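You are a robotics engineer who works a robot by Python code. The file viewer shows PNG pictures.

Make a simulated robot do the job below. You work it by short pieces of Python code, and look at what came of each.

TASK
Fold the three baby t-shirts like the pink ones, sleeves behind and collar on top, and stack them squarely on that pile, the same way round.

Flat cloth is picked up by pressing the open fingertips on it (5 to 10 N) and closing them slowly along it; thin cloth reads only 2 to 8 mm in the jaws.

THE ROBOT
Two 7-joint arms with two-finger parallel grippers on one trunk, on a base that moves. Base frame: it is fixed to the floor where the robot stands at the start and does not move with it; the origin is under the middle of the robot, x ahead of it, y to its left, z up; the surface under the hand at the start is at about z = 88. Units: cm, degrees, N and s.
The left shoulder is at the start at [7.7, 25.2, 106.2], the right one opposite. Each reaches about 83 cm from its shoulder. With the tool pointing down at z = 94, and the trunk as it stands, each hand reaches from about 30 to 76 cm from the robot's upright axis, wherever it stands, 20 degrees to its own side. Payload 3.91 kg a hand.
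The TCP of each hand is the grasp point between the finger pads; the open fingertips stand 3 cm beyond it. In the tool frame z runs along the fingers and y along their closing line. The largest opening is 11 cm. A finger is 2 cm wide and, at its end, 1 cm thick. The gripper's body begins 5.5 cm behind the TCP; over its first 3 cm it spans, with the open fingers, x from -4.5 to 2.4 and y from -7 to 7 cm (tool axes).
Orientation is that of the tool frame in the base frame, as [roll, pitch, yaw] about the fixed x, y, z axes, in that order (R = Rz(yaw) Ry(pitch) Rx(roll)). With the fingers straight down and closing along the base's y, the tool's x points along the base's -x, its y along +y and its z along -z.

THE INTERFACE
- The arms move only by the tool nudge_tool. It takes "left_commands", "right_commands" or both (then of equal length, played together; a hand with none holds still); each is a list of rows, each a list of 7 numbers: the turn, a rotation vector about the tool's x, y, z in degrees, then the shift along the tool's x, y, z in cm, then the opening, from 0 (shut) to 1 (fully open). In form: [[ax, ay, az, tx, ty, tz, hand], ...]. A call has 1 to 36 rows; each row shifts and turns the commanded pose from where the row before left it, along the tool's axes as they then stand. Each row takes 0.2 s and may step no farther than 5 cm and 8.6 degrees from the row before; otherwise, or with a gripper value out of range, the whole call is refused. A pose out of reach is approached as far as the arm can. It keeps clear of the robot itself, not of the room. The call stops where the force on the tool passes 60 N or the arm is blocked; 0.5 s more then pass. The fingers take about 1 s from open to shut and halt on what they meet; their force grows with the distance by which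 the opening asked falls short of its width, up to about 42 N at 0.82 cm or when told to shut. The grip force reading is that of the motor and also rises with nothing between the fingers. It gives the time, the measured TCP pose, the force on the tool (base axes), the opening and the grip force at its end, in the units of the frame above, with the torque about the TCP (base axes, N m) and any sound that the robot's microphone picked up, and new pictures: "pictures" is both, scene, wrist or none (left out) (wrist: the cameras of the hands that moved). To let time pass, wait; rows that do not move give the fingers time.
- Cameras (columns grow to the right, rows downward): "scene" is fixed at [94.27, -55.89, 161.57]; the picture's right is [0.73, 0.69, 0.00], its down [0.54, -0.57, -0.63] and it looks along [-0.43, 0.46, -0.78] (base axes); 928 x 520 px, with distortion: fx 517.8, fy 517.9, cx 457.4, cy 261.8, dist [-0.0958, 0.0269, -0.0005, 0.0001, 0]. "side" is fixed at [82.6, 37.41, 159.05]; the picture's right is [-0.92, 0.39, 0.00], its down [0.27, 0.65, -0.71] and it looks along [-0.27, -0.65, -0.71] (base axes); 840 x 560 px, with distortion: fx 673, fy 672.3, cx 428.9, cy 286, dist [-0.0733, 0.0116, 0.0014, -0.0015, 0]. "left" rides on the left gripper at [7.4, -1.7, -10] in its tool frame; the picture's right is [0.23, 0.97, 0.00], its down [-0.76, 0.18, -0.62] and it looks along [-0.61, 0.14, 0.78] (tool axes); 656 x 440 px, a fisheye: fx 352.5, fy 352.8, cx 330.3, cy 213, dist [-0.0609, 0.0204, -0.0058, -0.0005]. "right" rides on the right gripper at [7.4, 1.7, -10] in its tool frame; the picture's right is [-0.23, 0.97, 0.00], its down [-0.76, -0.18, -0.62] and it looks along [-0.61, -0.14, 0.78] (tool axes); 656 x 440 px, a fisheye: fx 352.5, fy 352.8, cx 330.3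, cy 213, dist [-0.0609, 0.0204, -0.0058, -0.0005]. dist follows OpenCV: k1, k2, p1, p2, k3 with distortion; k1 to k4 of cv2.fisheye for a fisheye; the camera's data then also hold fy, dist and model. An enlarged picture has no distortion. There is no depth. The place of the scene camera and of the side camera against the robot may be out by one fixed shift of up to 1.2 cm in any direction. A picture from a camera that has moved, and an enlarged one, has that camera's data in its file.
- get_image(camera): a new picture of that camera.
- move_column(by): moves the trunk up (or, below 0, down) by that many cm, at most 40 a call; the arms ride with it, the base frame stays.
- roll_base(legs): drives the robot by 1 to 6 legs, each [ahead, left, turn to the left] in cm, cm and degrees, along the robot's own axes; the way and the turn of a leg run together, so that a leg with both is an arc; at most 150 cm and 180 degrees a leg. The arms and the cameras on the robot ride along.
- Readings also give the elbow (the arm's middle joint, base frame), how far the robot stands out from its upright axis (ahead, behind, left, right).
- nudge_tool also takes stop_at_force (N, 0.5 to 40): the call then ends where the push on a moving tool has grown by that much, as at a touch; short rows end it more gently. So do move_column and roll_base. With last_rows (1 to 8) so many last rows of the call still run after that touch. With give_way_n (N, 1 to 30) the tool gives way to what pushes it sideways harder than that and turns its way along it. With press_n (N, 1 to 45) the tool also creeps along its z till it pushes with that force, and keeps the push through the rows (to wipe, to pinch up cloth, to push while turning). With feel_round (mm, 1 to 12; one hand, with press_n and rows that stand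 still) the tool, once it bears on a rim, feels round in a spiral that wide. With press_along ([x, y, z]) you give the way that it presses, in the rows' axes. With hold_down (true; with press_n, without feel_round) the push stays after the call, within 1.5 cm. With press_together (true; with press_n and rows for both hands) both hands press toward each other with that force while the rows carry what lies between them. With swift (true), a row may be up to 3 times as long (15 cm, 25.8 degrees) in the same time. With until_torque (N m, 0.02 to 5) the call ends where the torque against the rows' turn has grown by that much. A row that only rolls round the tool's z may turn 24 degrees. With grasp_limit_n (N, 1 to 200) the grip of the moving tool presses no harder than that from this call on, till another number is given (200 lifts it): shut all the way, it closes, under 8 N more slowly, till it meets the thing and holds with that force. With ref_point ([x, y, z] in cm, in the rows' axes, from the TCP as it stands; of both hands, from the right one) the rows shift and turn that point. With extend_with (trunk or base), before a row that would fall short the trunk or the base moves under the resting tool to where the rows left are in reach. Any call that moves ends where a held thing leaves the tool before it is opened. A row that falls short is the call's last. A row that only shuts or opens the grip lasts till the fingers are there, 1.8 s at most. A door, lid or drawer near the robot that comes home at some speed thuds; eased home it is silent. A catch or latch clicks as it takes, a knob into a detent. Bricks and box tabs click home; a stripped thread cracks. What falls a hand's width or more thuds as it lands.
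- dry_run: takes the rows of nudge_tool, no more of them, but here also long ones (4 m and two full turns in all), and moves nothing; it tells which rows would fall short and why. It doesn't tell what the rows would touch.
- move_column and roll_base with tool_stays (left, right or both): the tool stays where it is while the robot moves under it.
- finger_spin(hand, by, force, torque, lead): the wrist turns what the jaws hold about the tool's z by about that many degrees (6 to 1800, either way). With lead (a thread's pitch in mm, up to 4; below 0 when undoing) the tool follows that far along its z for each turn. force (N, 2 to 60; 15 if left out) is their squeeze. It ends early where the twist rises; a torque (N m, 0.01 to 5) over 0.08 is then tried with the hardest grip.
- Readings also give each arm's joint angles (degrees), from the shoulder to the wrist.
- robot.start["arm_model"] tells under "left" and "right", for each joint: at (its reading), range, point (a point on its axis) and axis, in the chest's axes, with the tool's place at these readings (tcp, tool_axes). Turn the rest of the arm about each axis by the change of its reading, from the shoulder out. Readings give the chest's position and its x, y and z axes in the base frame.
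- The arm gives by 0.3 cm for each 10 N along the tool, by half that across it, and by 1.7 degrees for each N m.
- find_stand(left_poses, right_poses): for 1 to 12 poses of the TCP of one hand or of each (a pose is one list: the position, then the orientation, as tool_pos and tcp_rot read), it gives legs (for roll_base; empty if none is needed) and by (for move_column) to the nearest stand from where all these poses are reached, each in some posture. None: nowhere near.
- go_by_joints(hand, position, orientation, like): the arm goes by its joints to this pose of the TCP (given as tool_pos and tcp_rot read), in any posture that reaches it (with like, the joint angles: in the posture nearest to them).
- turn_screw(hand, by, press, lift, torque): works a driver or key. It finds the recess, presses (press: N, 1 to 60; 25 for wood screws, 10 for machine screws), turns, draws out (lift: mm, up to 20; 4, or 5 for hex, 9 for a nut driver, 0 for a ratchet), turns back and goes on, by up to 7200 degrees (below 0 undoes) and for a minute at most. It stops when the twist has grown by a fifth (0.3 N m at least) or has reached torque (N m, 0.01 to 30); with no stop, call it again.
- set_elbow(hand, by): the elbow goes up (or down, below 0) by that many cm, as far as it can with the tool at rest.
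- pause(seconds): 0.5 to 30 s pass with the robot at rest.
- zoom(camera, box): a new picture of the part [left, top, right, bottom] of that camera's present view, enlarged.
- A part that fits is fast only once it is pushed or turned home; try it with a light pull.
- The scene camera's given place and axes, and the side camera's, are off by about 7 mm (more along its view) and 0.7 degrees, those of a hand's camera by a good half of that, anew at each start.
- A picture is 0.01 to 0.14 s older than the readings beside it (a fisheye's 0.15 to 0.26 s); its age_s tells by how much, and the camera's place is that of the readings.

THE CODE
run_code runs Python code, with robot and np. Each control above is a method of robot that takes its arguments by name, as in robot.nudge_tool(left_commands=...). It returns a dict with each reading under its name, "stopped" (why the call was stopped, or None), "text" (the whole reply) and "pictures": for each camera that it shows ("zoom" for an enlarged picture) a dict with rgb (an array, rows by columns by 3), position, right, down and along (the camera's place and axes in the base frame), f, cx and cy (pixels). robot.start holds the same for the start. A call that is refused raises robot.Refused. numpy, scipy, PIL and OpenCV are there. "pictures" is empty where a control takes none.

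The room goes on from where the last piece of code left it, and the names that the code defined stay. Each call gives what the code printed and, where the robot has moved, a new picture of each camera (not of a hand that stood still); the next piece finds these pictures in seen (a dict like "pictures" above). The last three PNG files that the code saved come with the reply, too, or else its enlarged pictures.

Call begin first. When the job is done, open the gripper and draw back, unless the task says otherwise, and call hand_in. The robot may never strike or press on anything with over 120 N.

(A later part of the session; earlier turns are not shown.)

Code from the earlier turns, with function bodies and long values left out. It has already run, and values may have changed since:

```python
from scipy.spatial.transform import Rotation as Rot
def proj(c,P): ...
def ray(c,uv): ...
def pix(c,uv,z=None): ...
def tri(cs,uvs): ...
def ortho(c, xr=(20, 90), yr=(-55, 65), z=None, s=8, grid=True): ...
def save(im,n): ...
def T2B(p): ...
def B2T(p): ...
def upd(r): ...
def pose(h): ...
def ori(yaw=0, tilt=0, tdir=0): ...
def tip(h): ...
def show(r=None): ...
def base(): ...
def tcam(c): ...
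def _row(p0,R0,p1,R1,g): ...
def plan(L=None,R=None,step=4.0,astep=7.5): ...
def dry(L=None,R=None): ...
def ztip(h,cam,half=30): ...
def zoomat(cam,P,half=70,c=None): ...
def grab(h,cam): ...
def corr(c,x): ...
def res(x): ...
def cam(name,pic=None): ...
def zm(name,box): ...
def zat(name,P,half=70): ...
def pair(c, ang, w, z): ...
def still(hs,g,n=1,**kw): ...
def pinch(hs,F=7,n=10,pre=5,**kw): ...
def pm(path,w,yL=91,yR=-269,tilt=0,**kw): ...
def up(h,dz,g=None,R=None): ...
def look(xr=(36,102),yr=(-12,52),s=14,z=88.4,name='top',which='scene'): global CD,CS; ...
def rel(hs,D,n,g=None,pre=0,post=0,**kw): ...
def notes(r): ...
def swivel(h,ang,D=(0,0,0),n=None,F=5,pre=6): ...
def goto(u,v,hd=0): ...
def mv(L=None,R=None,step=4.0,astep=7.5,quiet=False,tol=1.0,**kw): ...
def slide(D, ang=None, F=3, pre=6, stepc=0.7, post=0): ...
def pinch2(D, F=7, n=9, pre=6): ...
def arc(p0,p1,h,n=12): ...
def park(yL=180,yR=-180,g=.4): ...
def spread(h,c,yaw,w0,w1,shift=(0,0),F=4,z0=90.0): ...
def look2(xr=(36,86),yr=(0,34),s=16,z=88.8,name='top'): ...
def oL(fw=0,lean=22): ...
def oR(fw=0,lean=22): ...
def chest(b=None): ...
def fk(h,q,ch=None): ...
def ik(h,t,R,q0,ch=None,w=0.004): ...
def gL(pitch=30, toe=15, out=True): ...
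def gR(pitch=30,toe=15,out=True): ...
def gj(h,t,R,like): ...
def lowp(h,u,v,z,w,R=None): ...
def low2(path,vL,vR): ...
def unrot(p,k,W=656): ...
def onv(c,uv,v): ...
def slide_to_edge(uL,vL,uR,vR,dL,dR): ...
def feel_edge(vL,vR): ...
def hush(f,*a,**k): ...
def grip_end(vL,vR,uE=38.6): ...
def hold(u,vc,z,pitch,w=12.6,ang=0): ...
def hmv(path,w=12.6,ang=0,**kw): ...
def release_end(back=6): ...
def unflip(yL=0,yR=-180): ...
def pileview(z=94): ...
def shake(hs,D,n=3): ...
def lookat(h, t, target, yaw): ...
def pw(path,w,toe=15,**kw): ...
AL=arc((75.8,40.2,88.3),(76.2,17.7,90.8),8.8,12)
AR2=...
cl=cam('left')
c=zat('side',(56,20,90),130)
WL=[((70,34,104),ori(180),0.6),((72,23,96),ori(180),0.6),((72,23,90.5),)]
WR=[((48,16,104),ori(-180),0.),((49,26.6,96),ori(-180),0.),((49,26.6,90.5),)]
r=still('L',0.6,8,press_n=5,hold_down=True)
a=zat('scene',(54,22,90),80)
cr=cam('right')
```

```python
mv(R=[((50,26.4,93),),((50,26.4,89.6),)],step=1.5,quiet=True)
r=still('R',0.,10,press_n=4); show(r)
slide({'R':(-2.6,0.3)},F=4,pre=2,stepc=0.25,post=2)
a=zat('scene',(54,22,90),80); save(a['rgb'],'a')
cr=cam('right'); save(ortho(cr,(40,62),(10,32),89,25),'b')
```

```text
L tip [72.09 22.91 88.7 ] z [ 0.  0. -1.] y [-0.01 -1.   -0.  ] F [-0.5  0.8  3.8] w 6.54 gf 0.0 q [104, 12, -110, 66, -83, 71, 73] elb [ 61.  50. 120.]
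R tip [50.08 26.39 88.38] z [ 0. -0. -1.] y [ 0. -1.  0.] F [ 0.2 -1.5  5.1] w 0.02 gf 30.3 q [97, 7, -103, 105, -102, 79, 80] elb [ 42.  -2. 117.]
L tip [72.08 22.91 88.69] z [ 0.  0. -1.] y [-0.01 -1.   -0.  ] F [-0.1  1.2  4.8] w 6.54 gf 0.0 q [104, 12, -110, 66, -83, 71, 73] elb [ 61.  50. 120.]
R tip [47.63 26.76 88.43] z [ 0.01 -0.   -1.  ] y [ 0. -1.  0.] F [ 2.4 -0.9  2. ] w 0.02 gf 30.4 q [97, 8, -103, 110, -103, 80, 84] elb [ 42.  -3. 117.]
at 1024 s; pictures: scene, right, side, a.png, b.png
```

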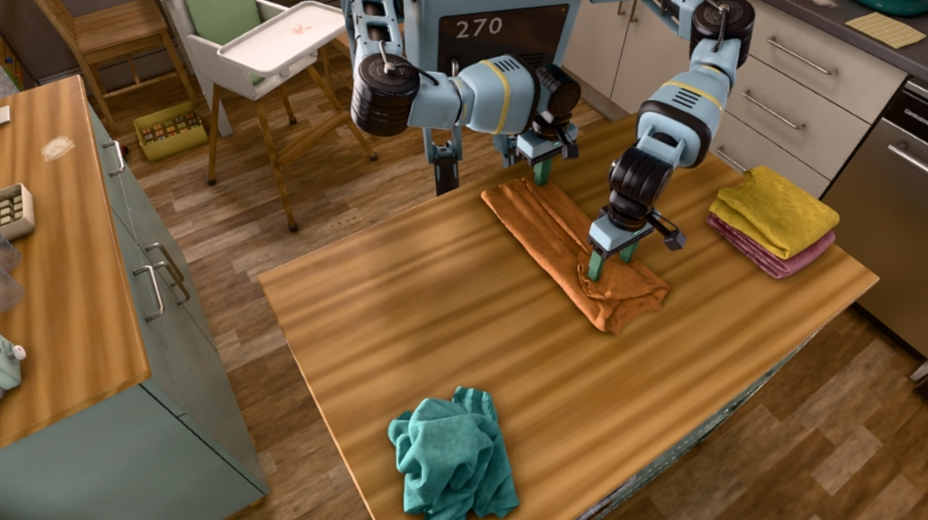

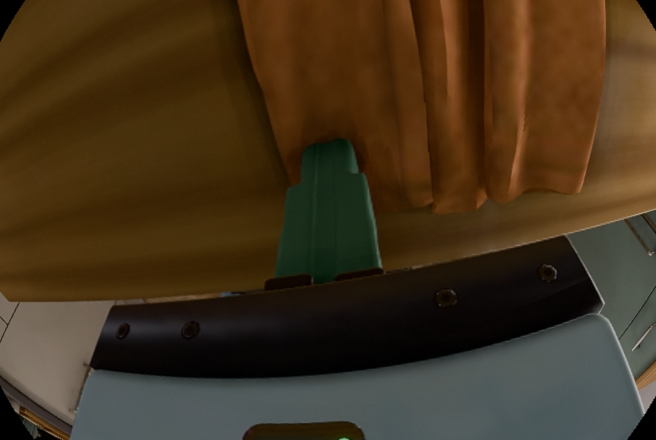

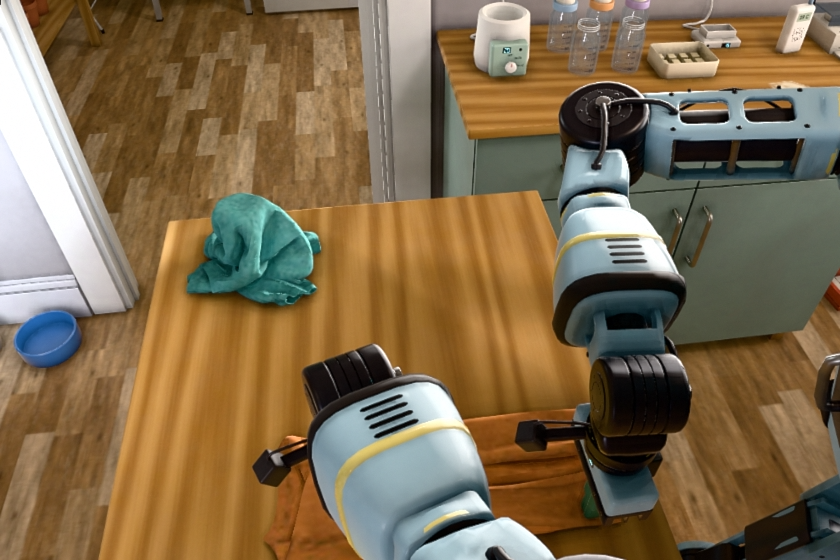

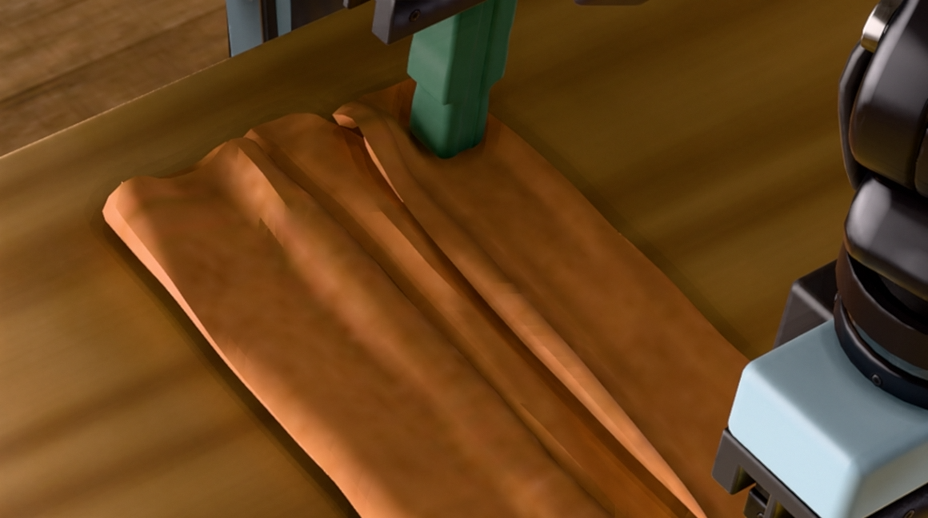

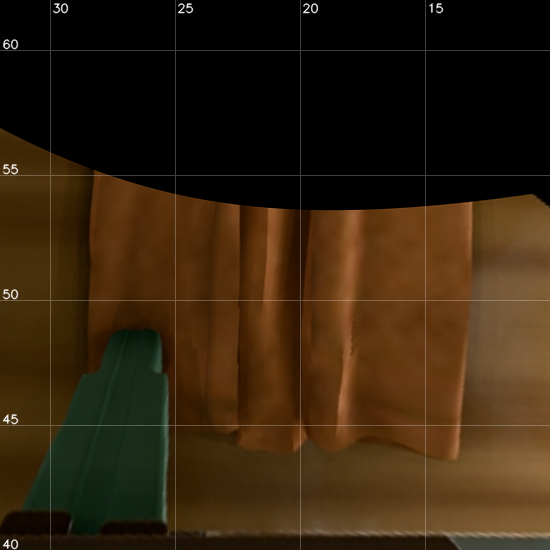

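```python
hush(rel,'R',(0,0,5),3)
spread('R',(49,20.8),-180,8.2,9.5,(0,-0.2),F=5,z0=89.6)
hush(rel,'L',(0,0,8),3)
park(90,-90)
goto(17,34.3,0); goto(19,20.5,0)
im=look((40,90),(4,40),20,89)
c=zat('side',(63,20,90),200); save(c['rgb'],'c')
```

```text
L tip [72.08 22.91 88.69] z [ 0.  0. -1.] y [-0.01 -1.   -0.  ] F [0.5 0.  5. ] w 6.54 gf 0.1 q [104, 12, -110, 66, -83, 71, 73] elb [ 61.  50. 120.]
R tip [48.95 20.71 88.61] z [-0.  0. -1.] y [ 0. -1. -0.] F [ 0.1 -0.6  4.9] w 9.53 gf 0.0 q [97, 18, -103, 112, -103, 79, 76] elb [ 39.  -8. 117.]
base(T) [16.8 34.5] head -0.1 chest [ 18.2  34.5 122.9] [0.9317, -0.2438, -0.2693] trunk [-47.8, 3.6] out [43.3, 28.0, 62.7, 64.0]
base(T) [19.6 20.7] head -0.3 chest [ 20.3  20.8 123. ] [0.9316, -0.244, -0.2694] trunk [-47.8, 3.6] out [43.3, 28.0, 62.6, 64.1]
at 1046 s; pictures: scene, right, left, side, top.png, c.png
```

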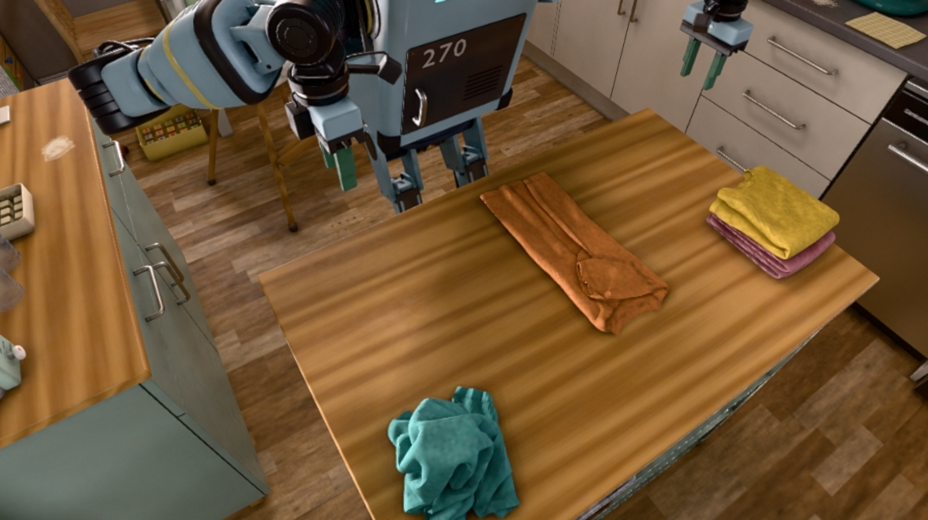

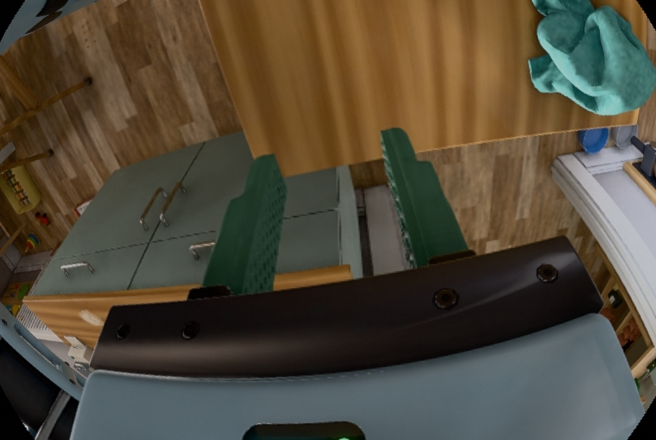

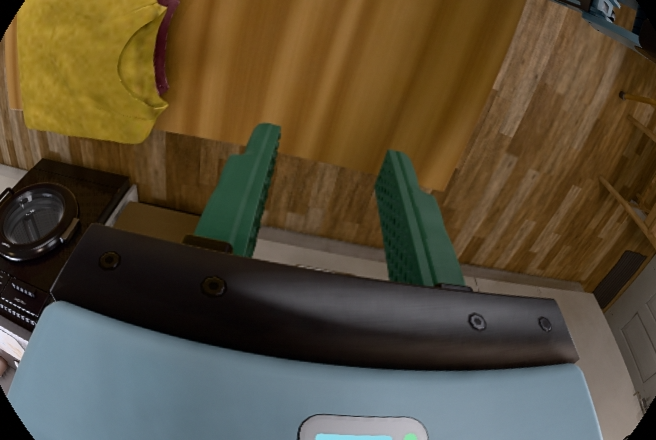

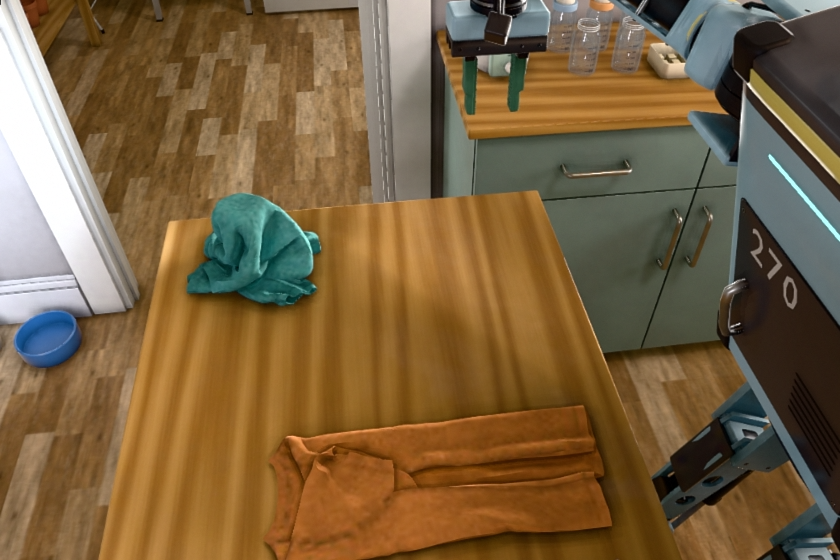

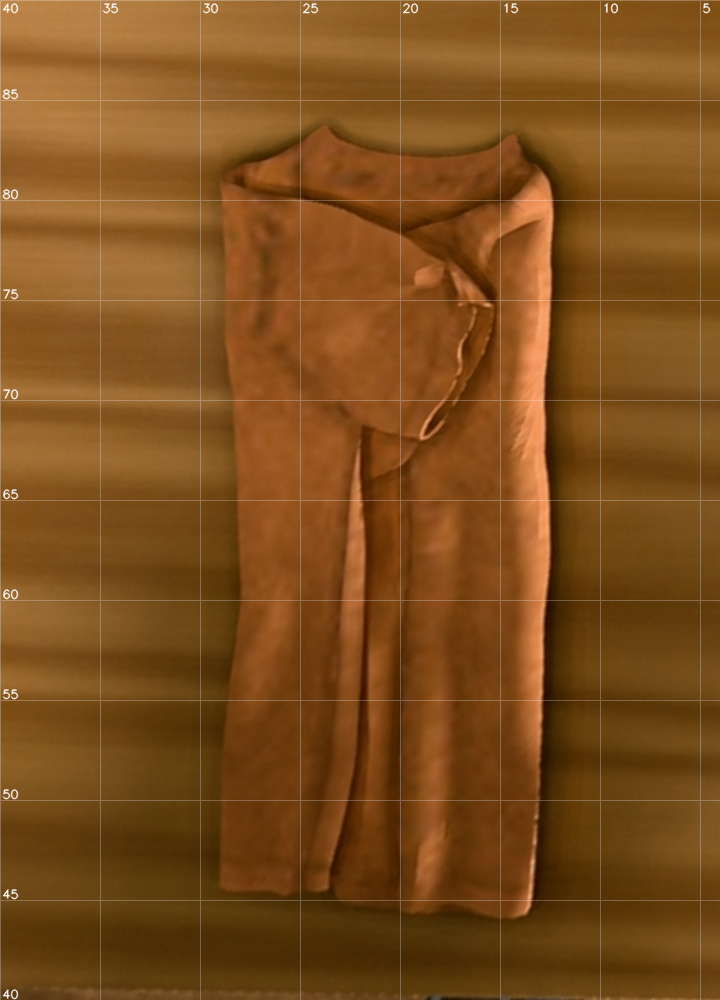

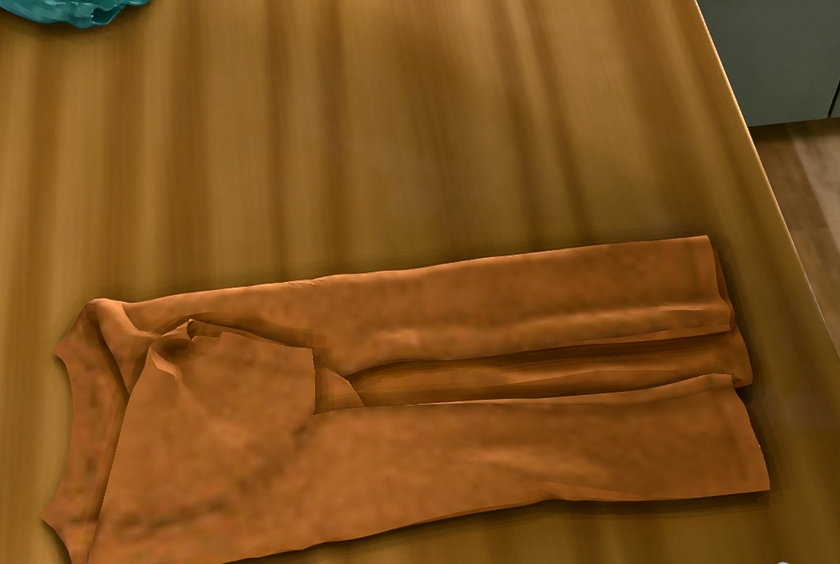

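```python
def qL(fw=0,lean=12): return Rot.from_euler('y',-fw,degrees=True).as_matrix()@ori(270,lean,-90)
def qR(fw=0,lean=12): return Rot.from_euler('y',-fw,degrees=True).as_matrix()@ori(-270,lean,90)
for lean in (6,10,14):
    WL=[((60,42,108),ori(180),0.4),((70,34,104),qL(0,lean),0.4),((80.7,27.3,96),qL(0,lean)),((80.7,27.3,88.5),),((64,27.3,103),qL(10,lean)),((48,27.3,91.5),qL(10,lean))]
    WR=[((60,-5,108),ori(-180),0.4),((70,6,104),qR(0,lean),0.4),((81.3,13.6,96),qR(0,lean)),((81.3,13.6,88.5),),((64,13.6,103),qR(10,lean)),((48,13.6,91.5),qR(10,lean))]
    print(lean); 
    try: dry(WL,WR)
    except Exception as e: print(e)
```

```text
6
left hand would fall short: row 14 (row 14: joint 6, 7 at its end (1 is at the shoulder); short by 6.2 cm and 0.0 degrees; another posture of the arm reaches the last pose; with extend_with the robot looks for a place from which the rows are in reach)
right hand would fall short: row 14 (row 14: joint 6, 7 at its end (1 is at the shoulder); short by 6.0 cm and 0.0 degrees; another posture of the arm reaches the last pose; with extend_with the robot looks for a place from which the rows are in reach)
10
every row is in reach
14
every row is in reach
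at 1046 s; pictures: scene, side
```

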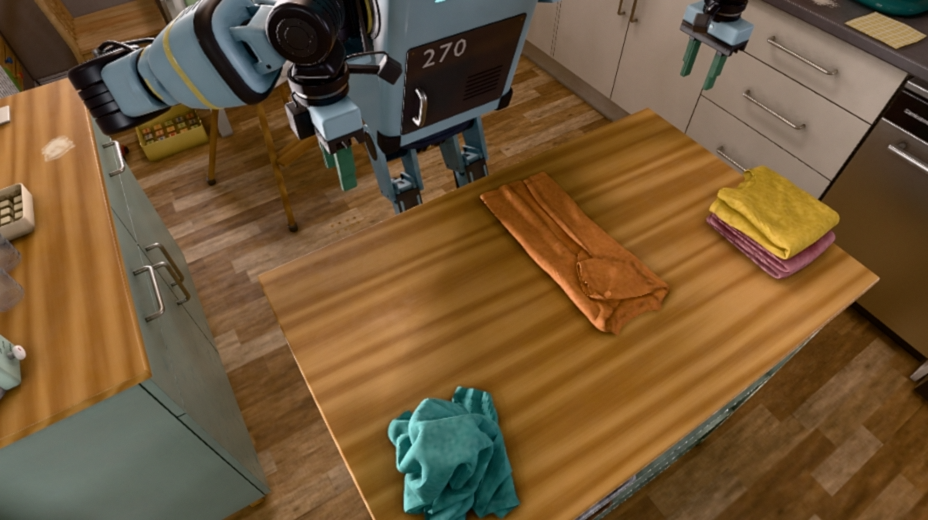

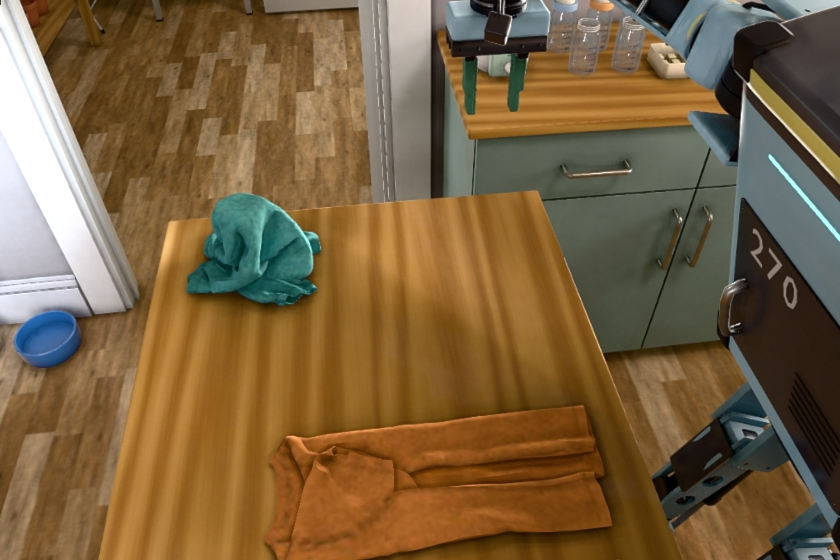

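```python
WL=[((60,42,108),ori(180),0.37),((70,34,104),qL(0,10)),((80.7,27.3,96),qL(0,10)),((80.7,27.3,92),)]
WR=[((60,-5,108),ori(-180),0.41),((70,6,104),qR(0,10)),((81.3,13.6,96),qR(0,10)),((81.3,13.6,92),)]
mv(WL,WR)
cl=cam('left'); cr=cam('right')
save(np.hstack([ortho(cl,(72,88),(17,33),88.8,30),ortho(cr,(72,88),(8,24),88.8,30)]),'a')
print([ (j['range']) for j in robot.start['arm_model']['left']['joints']] if 'joints' in robot.start['arm_model']['left'] else robot.start['arm_model']['left'].keys())
```

```text
L tip [80.82 27.4  92.13] z [ 0.   -0.18 -0.98] y [ 1. -0.  0.] F [-0.3  0.1  0.3] w 4.1 gf 0.1 q [104, 9, -106, 49, -72, 70, 127] elb [ 55.  48. 120.]
R tip [81.25 13.53 92.  ] z [ 0.    0.17 -0.99] y [-1. -0. -0.] F [ 0.5  0.3 -0.2] w 4.45 gf 0.2 q [97, 8, -90, 45, -87, 77, 126] elb [ 55.  -6. 118.]
dict_keys(['at', 'range', 'point', 'axis', 'slides', 'tcp', 'tool_axes'])
at 1052 s; pictures: scene, right, left, side, a.png
```

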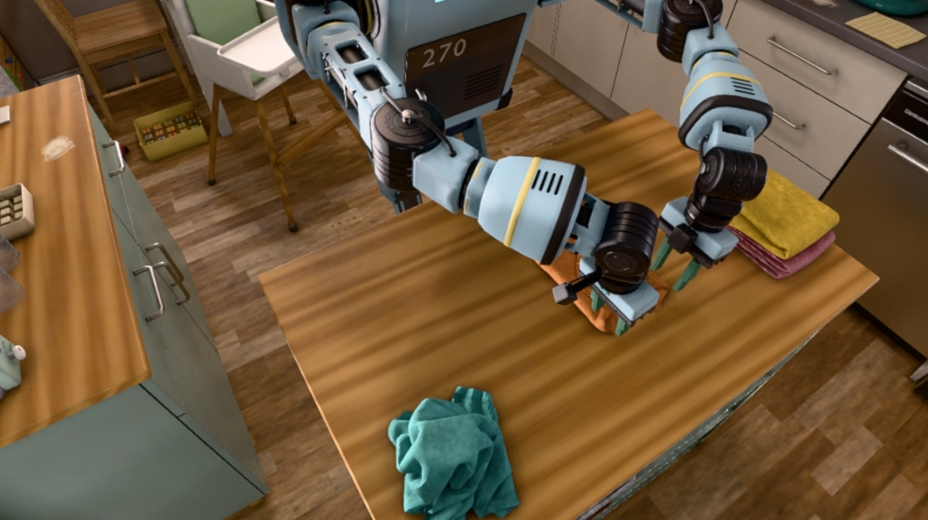

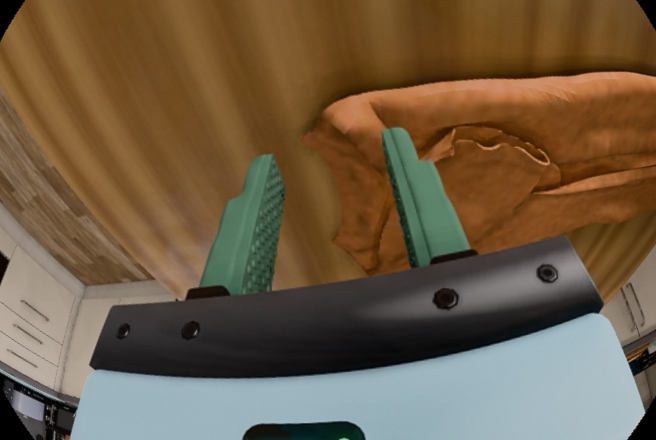

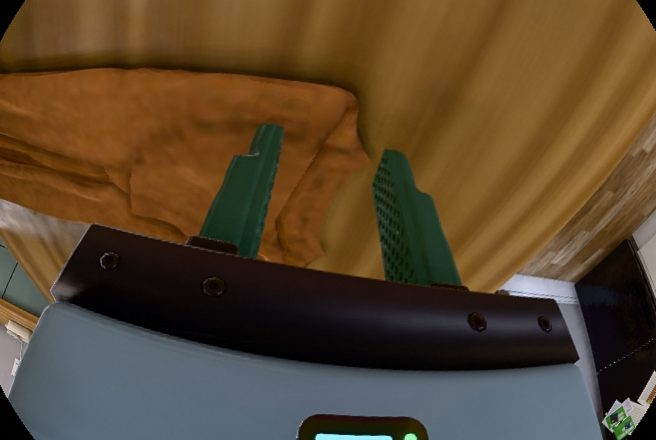

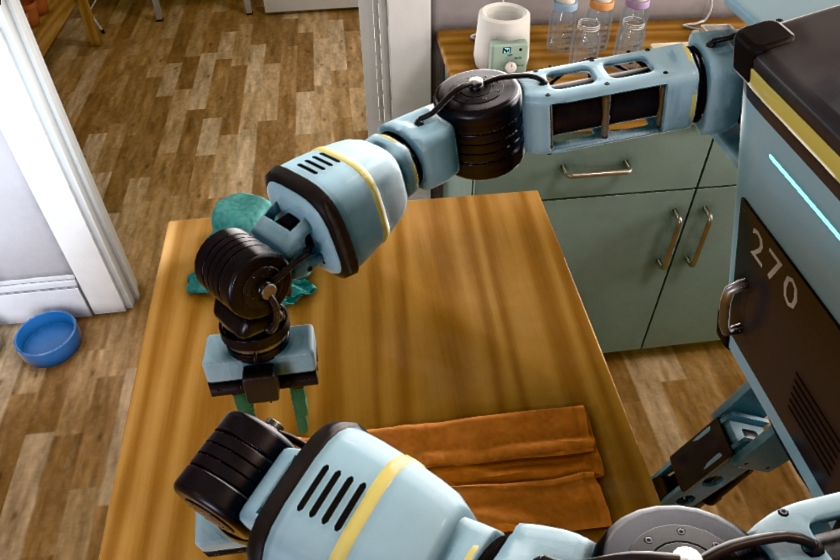

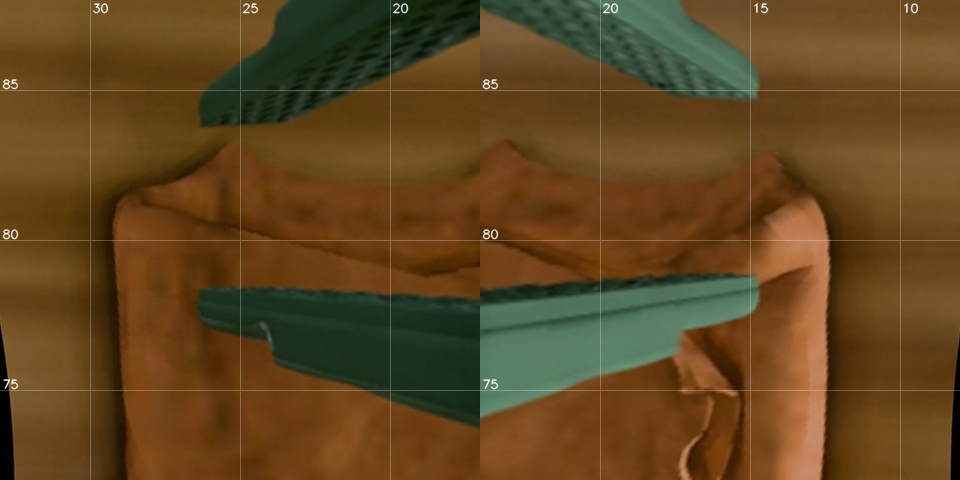

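```python
mv(L=[((80.6,27.6,91.5),),((80.6,27.6,89.5),)],R=[((81.0,13.4,91.5),),((81.0,13.4,89.5),)],step=1,quiet=True)
pinch2({'L':(-1.9,0),'R':(-2.1,0)},F=8,pre=8,n=11)
mv([((78,27.6,90.5),),((71,27.6,96.8),)],[((78.2,13.4,90.5),),((71.2,13.4,96.8),)],step=1.2)
a=zat('scene',(72,20,93),100); save(a['rgb'],'a')
```

```text
L tip [78.74 27.24 88.41] z [ 0.01 -0.18 -0.98] y [1.   0.   0.01] F [ 2.5 -0.8  8.3] w 0.39 gf 41.8 q [101, 11, -108, 55, -75, 65, 131] elb [ 55.  49. 119.]
R tip [78.97 13.81 88.3 ] z [ 0.    0.17 -0.99] y [-1.  0. -0.] F [ 2.  -0.3  9.5] w 0.47 gf 7.7 q [94, 11, -92, 53, -89, 73, 131] elb [ 55.  -8. 116.]
L tip [70.79 27.69 96.36] z [ 0.   -0.17 -0.99] y [1. 0. 0.] F [ 0.1 -0.2 -0.1] w 0.36 gf 42.7 q [113, 23, -108, 86, -77, 67, 150] elb [ 54.  56. 126.]
R tip [71.14 13.26 96.44] z [ 0.    0.17 -0.99] y [-1.  0. -0.] F [-0.1  1.9  0.5] w 0.4 gf 7.1 q [101, 25, -91, 86, -89, 78, 150] elb [ 54. -16. 120.]
at 1061 s; pictures: scene, right, left, side, a.png
```

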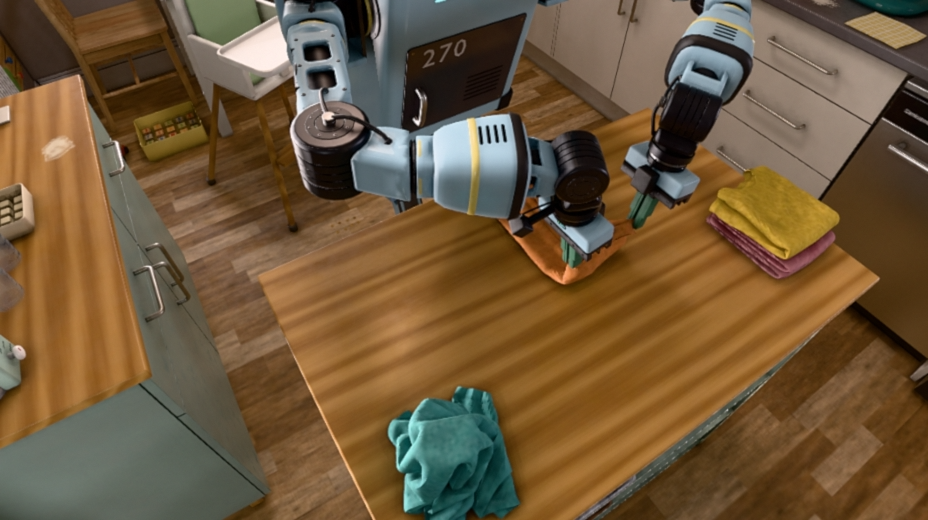

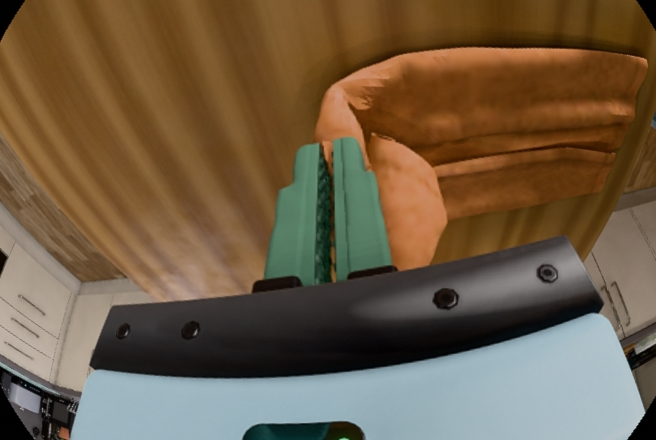

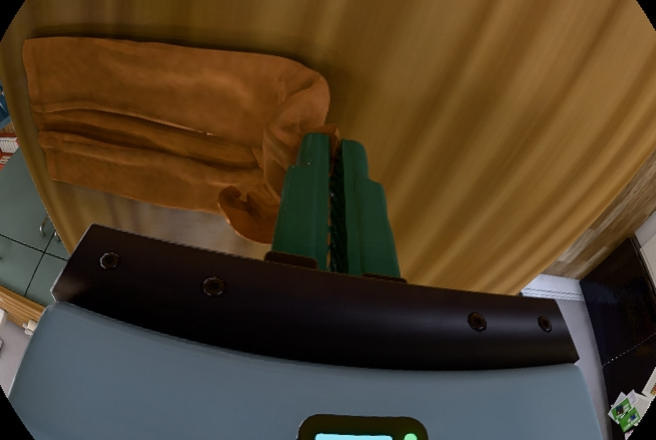

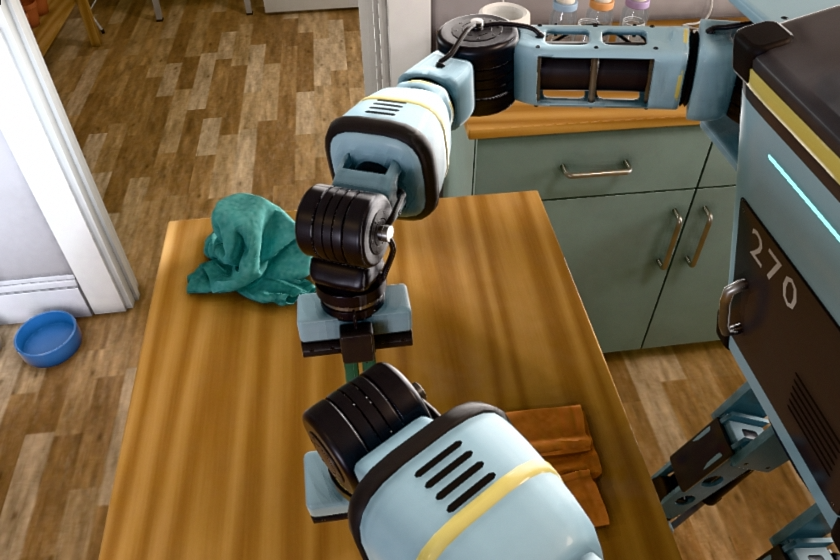

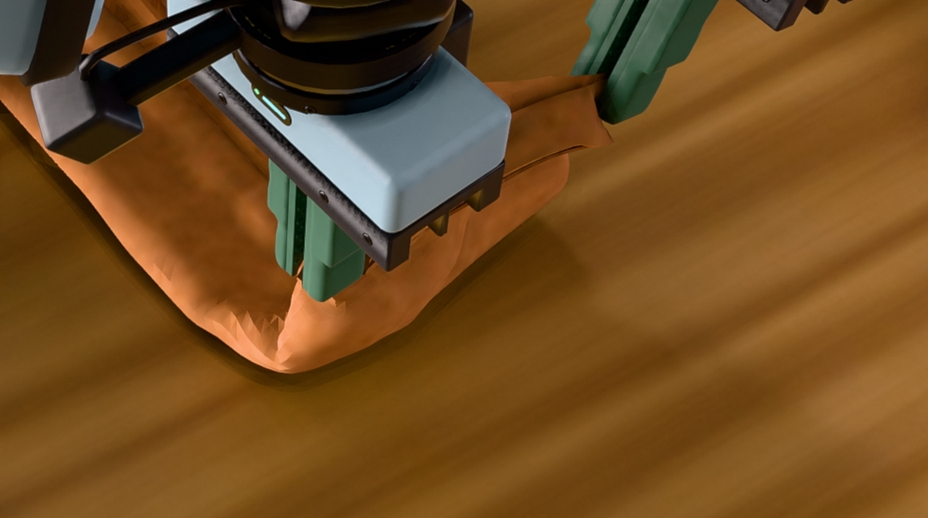

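```python
a=zm('left',[170,60,400,280]); b=zm('right',[290,70,520,290]); save(np.hstack([a['rgb'],b['rgb']]),'a')
print(robot.start['arm_model']['left']['range'])
```

```text
[[-66.0, 170.0], [-23.0, 147.0], [-147.0, 147.0], [2.0, 144.0], [-164.0, 164.0], [-115.0, 115.0], [-172.0, 172.0]]
at 1061 s; pictures: a.png
```

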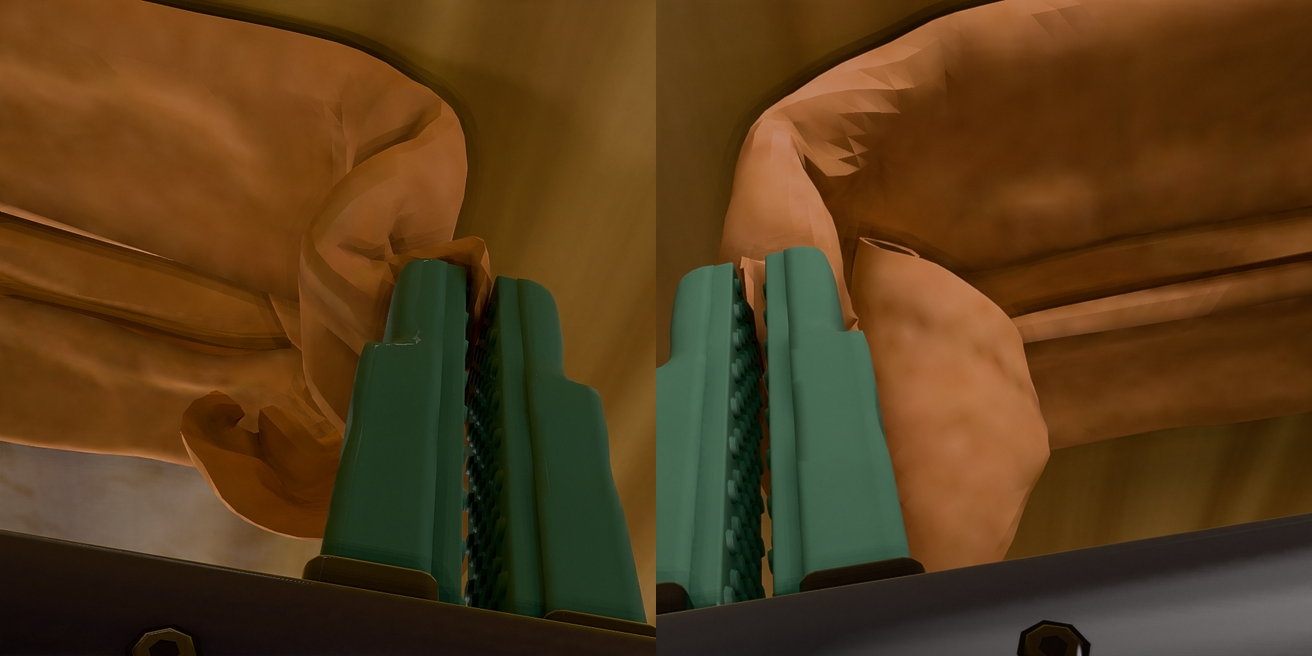

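```python
mv([((74.5,27.6,97.5),),((74,27.6,99.5),)],[((74.7,13.4,97.5),),((74.2,13.4,99.5),)],step=1.2)
a=zm('left',[100,40,400,290]); b=zm('right',[270,40,570,290]); save(np.hstack([a['rgb'],b['rgb']]),'a')
```

```text
L tip [73.94 27.5  99.56] z [ 0.   -0.17 -0.99] y [1. 0. 0.] F [-0.9 -1.8  0.4] w 0.36 gf 42.4 q [114, 20, -105, 77, -74, 72, 144] elb [ 54.  54. 126.]
R tip [74.26 13.49 99.4 ] z [ 0.    0.17 -0.99] y [-1.  0. -0.] F [-0.1  0.5  0.3] w 0.4 gf 7.1 q [103, 21, -89, 77, -86, 82, 145] elb [ 54. -14. 121.]
at 1063 s; pictures: scene, right, left, side, a.png
```

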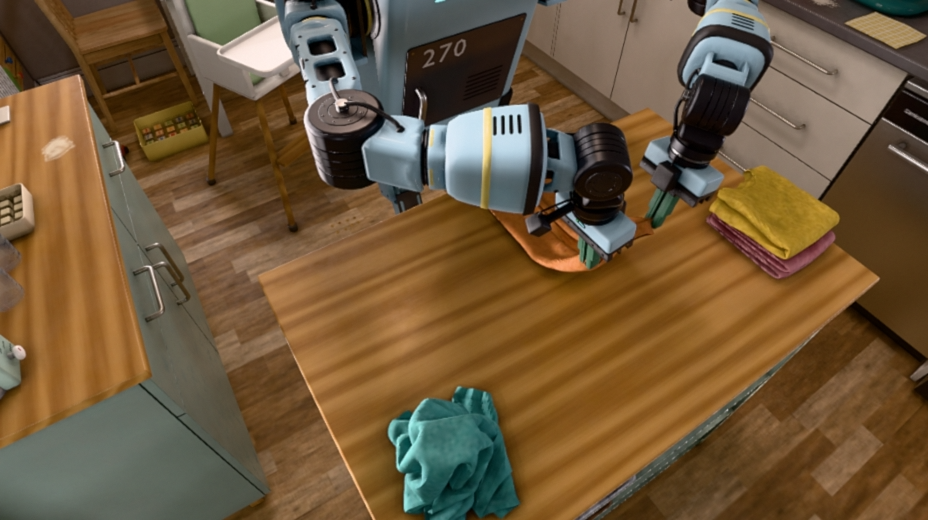

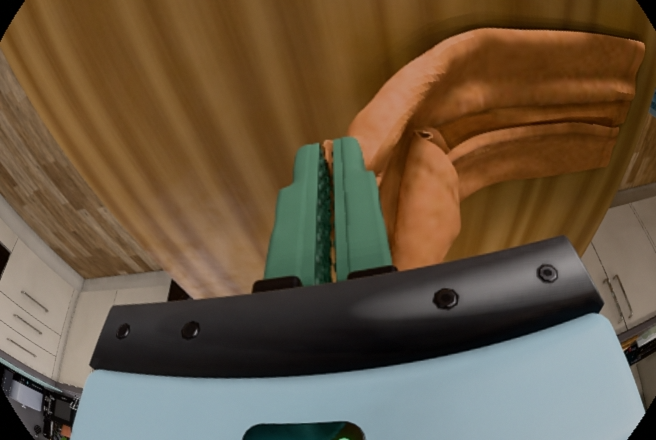

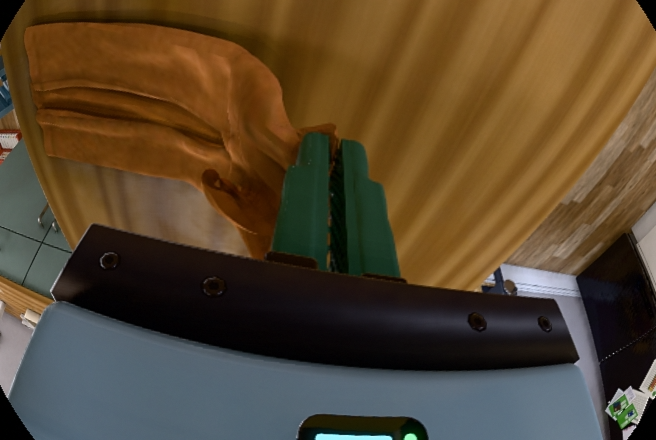

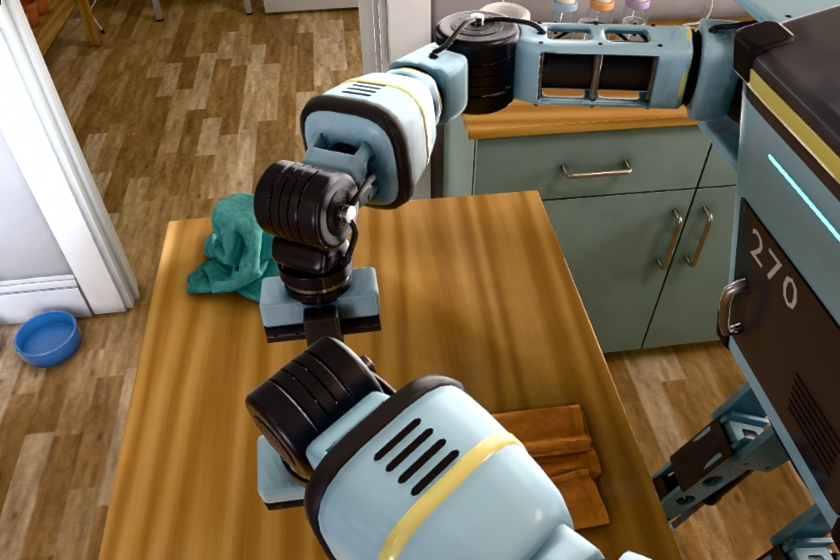

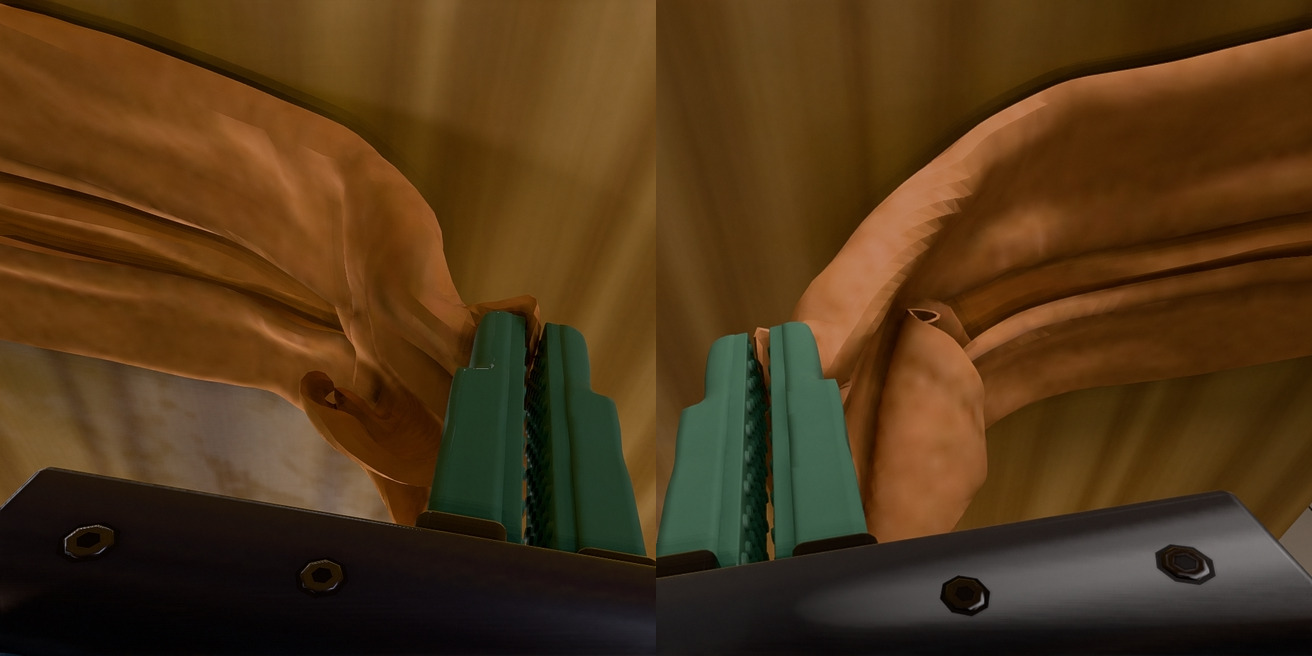

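```python
mv([((77.5,27.6,95),),((79,27.6,91.5),),((79.2,27.7,89.2),)],[((77.7,13.4,95),),((79.2,13.4,91.5),),((79.4,13.3,89.2),)],step=1.2,quiet=True)
hush(rel,'LR',(1.2,0,0),5,g=0.24)
hush(rel,'LR',(1.0,0,0.3),2)
hush(rel,'LR',(0,0,8),4)
mv(L=[((72,36,104),qL(0,10)),((60,48,108),ori(180))],R=[((72,4,104),qR(0,10)),((56,-12,112),ori(-180))],quiet=True)
im=look((40,90),(4,40),20,89)
a=zat('scene',(74,21,90),75); save(a['rgb'],'a')
```

```text
at 1074 s; pictures: scene, right, left, side, top.png, a.png
```

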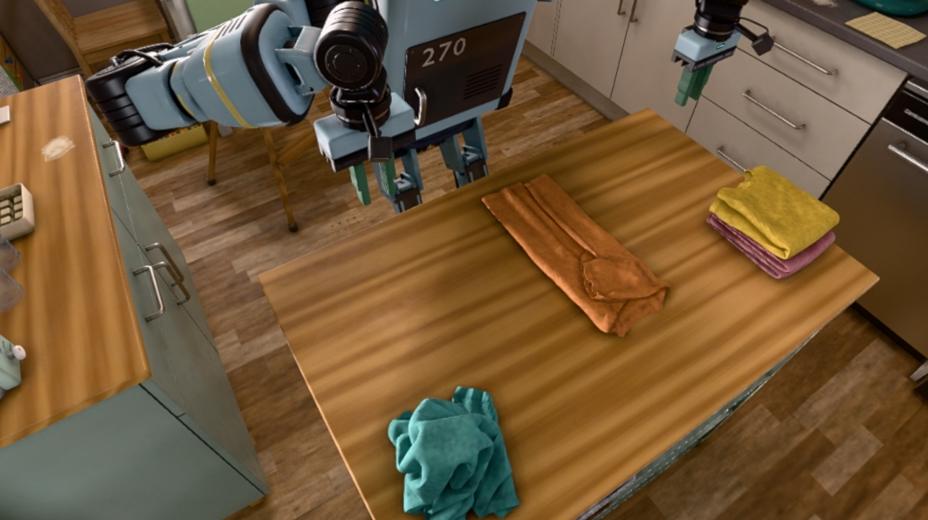

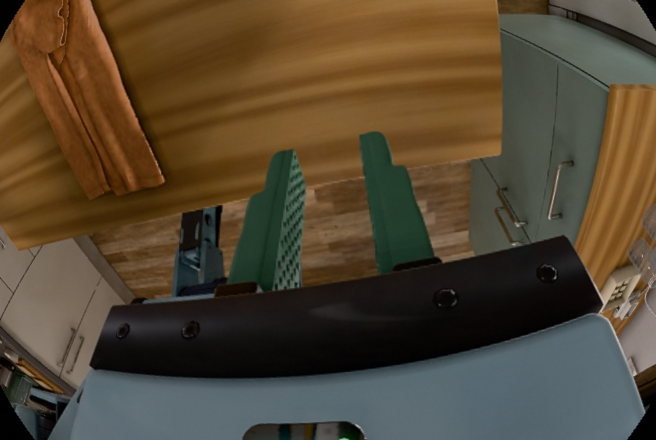

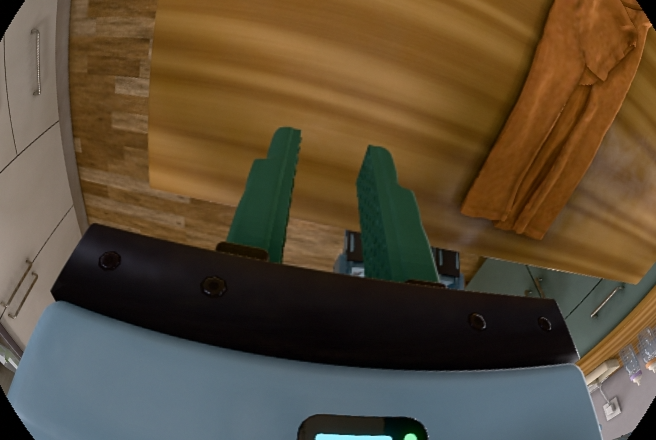

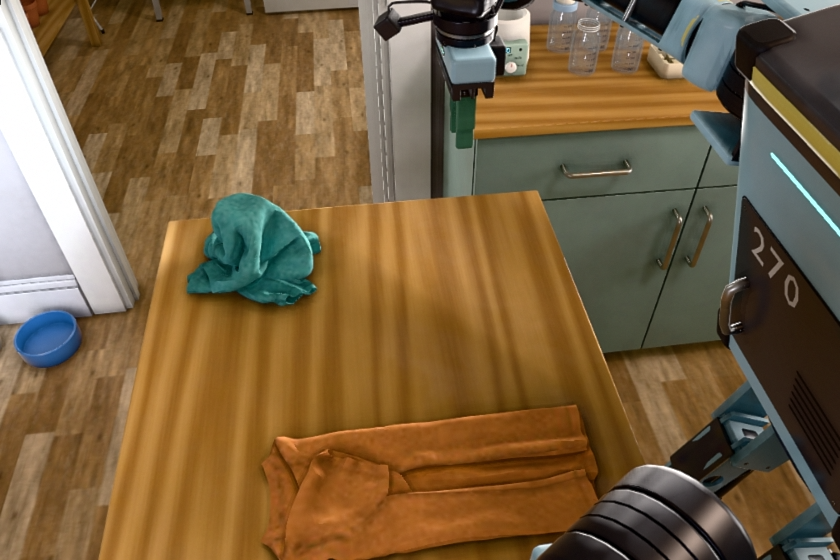

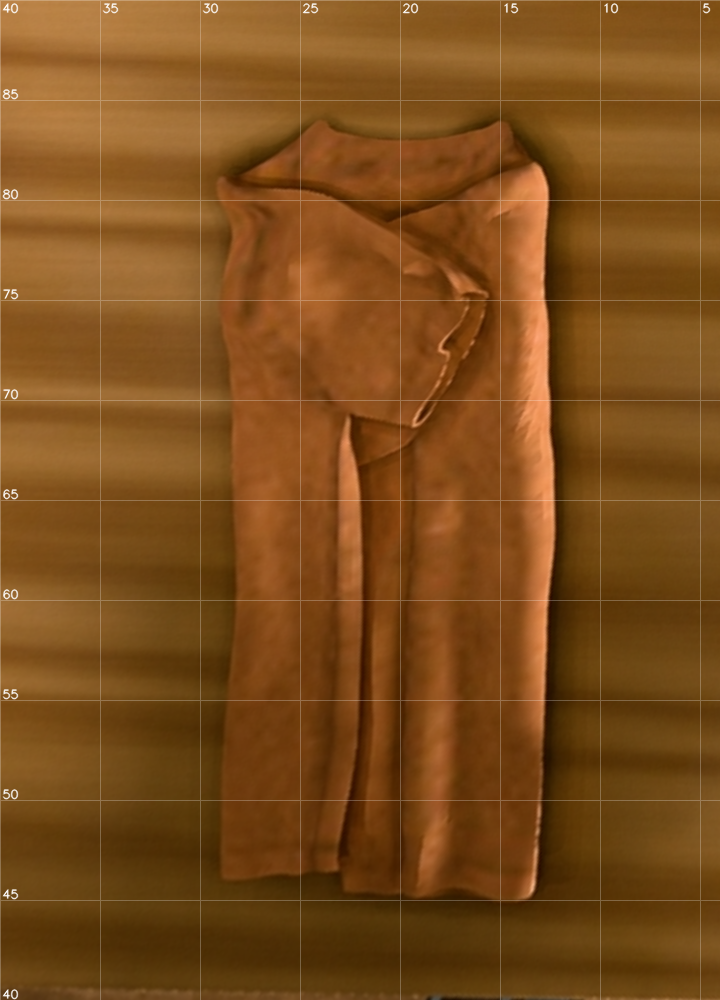

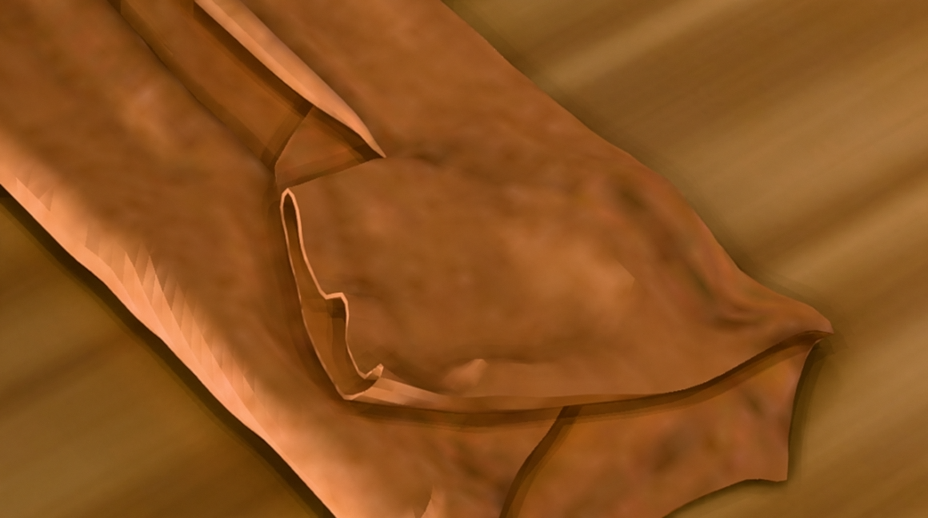

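```python
goto(-2,20.8,0)
WL=[((48,36,104),qL(0,14),0.33),((47.2,26.6,96),qL(0,14)),((47.2,26.6,92),)]
WR=[((48,6,104),qR(0,14),0.33),((46.5,15.3,96),qR(0,14)),((46.5,15.3,92),)]
dry(WL,WR)
mv(WL,WR)
cl=cam('left'); cr=cam('right')
save(np.hstack([ortho(cl,(40,56),(17,33),88.6,30),ortho(cr,(40,56),(8,24),88.6,30)]),'a')
```

```text
base(T) [-2.6 21.1] head -0.3 chest [ -1.5  20.8 123.1] [0.933, -0.2445, -0.2639] trunk [-47.9, 3.5] out [51.0, 28.0, 59.0, 62.1]
every row is in reach
L tip [47.15 26.62 91.8 ] z [ 0.   -0.24 -0.97] y [ 1. -0.  0.] F [-0.   0.1  0.1] w 3.59 gf 0.0 q [107, 24, -108, 90, -82, 60, 152] elb [ 32.  57. 122.]
R tip [46.55 15.22 91.85] z [-0.    0.24 -0.97] y [-1.  0.  0.] F [0.1 0.  0.5] w 3.63 gf 0.0 q [96, 26, -92, 91, -93, 71, 154] elb [ 31. -16. 117.]
at 1081 s; pictures: scene, right, left, side, a.png
```

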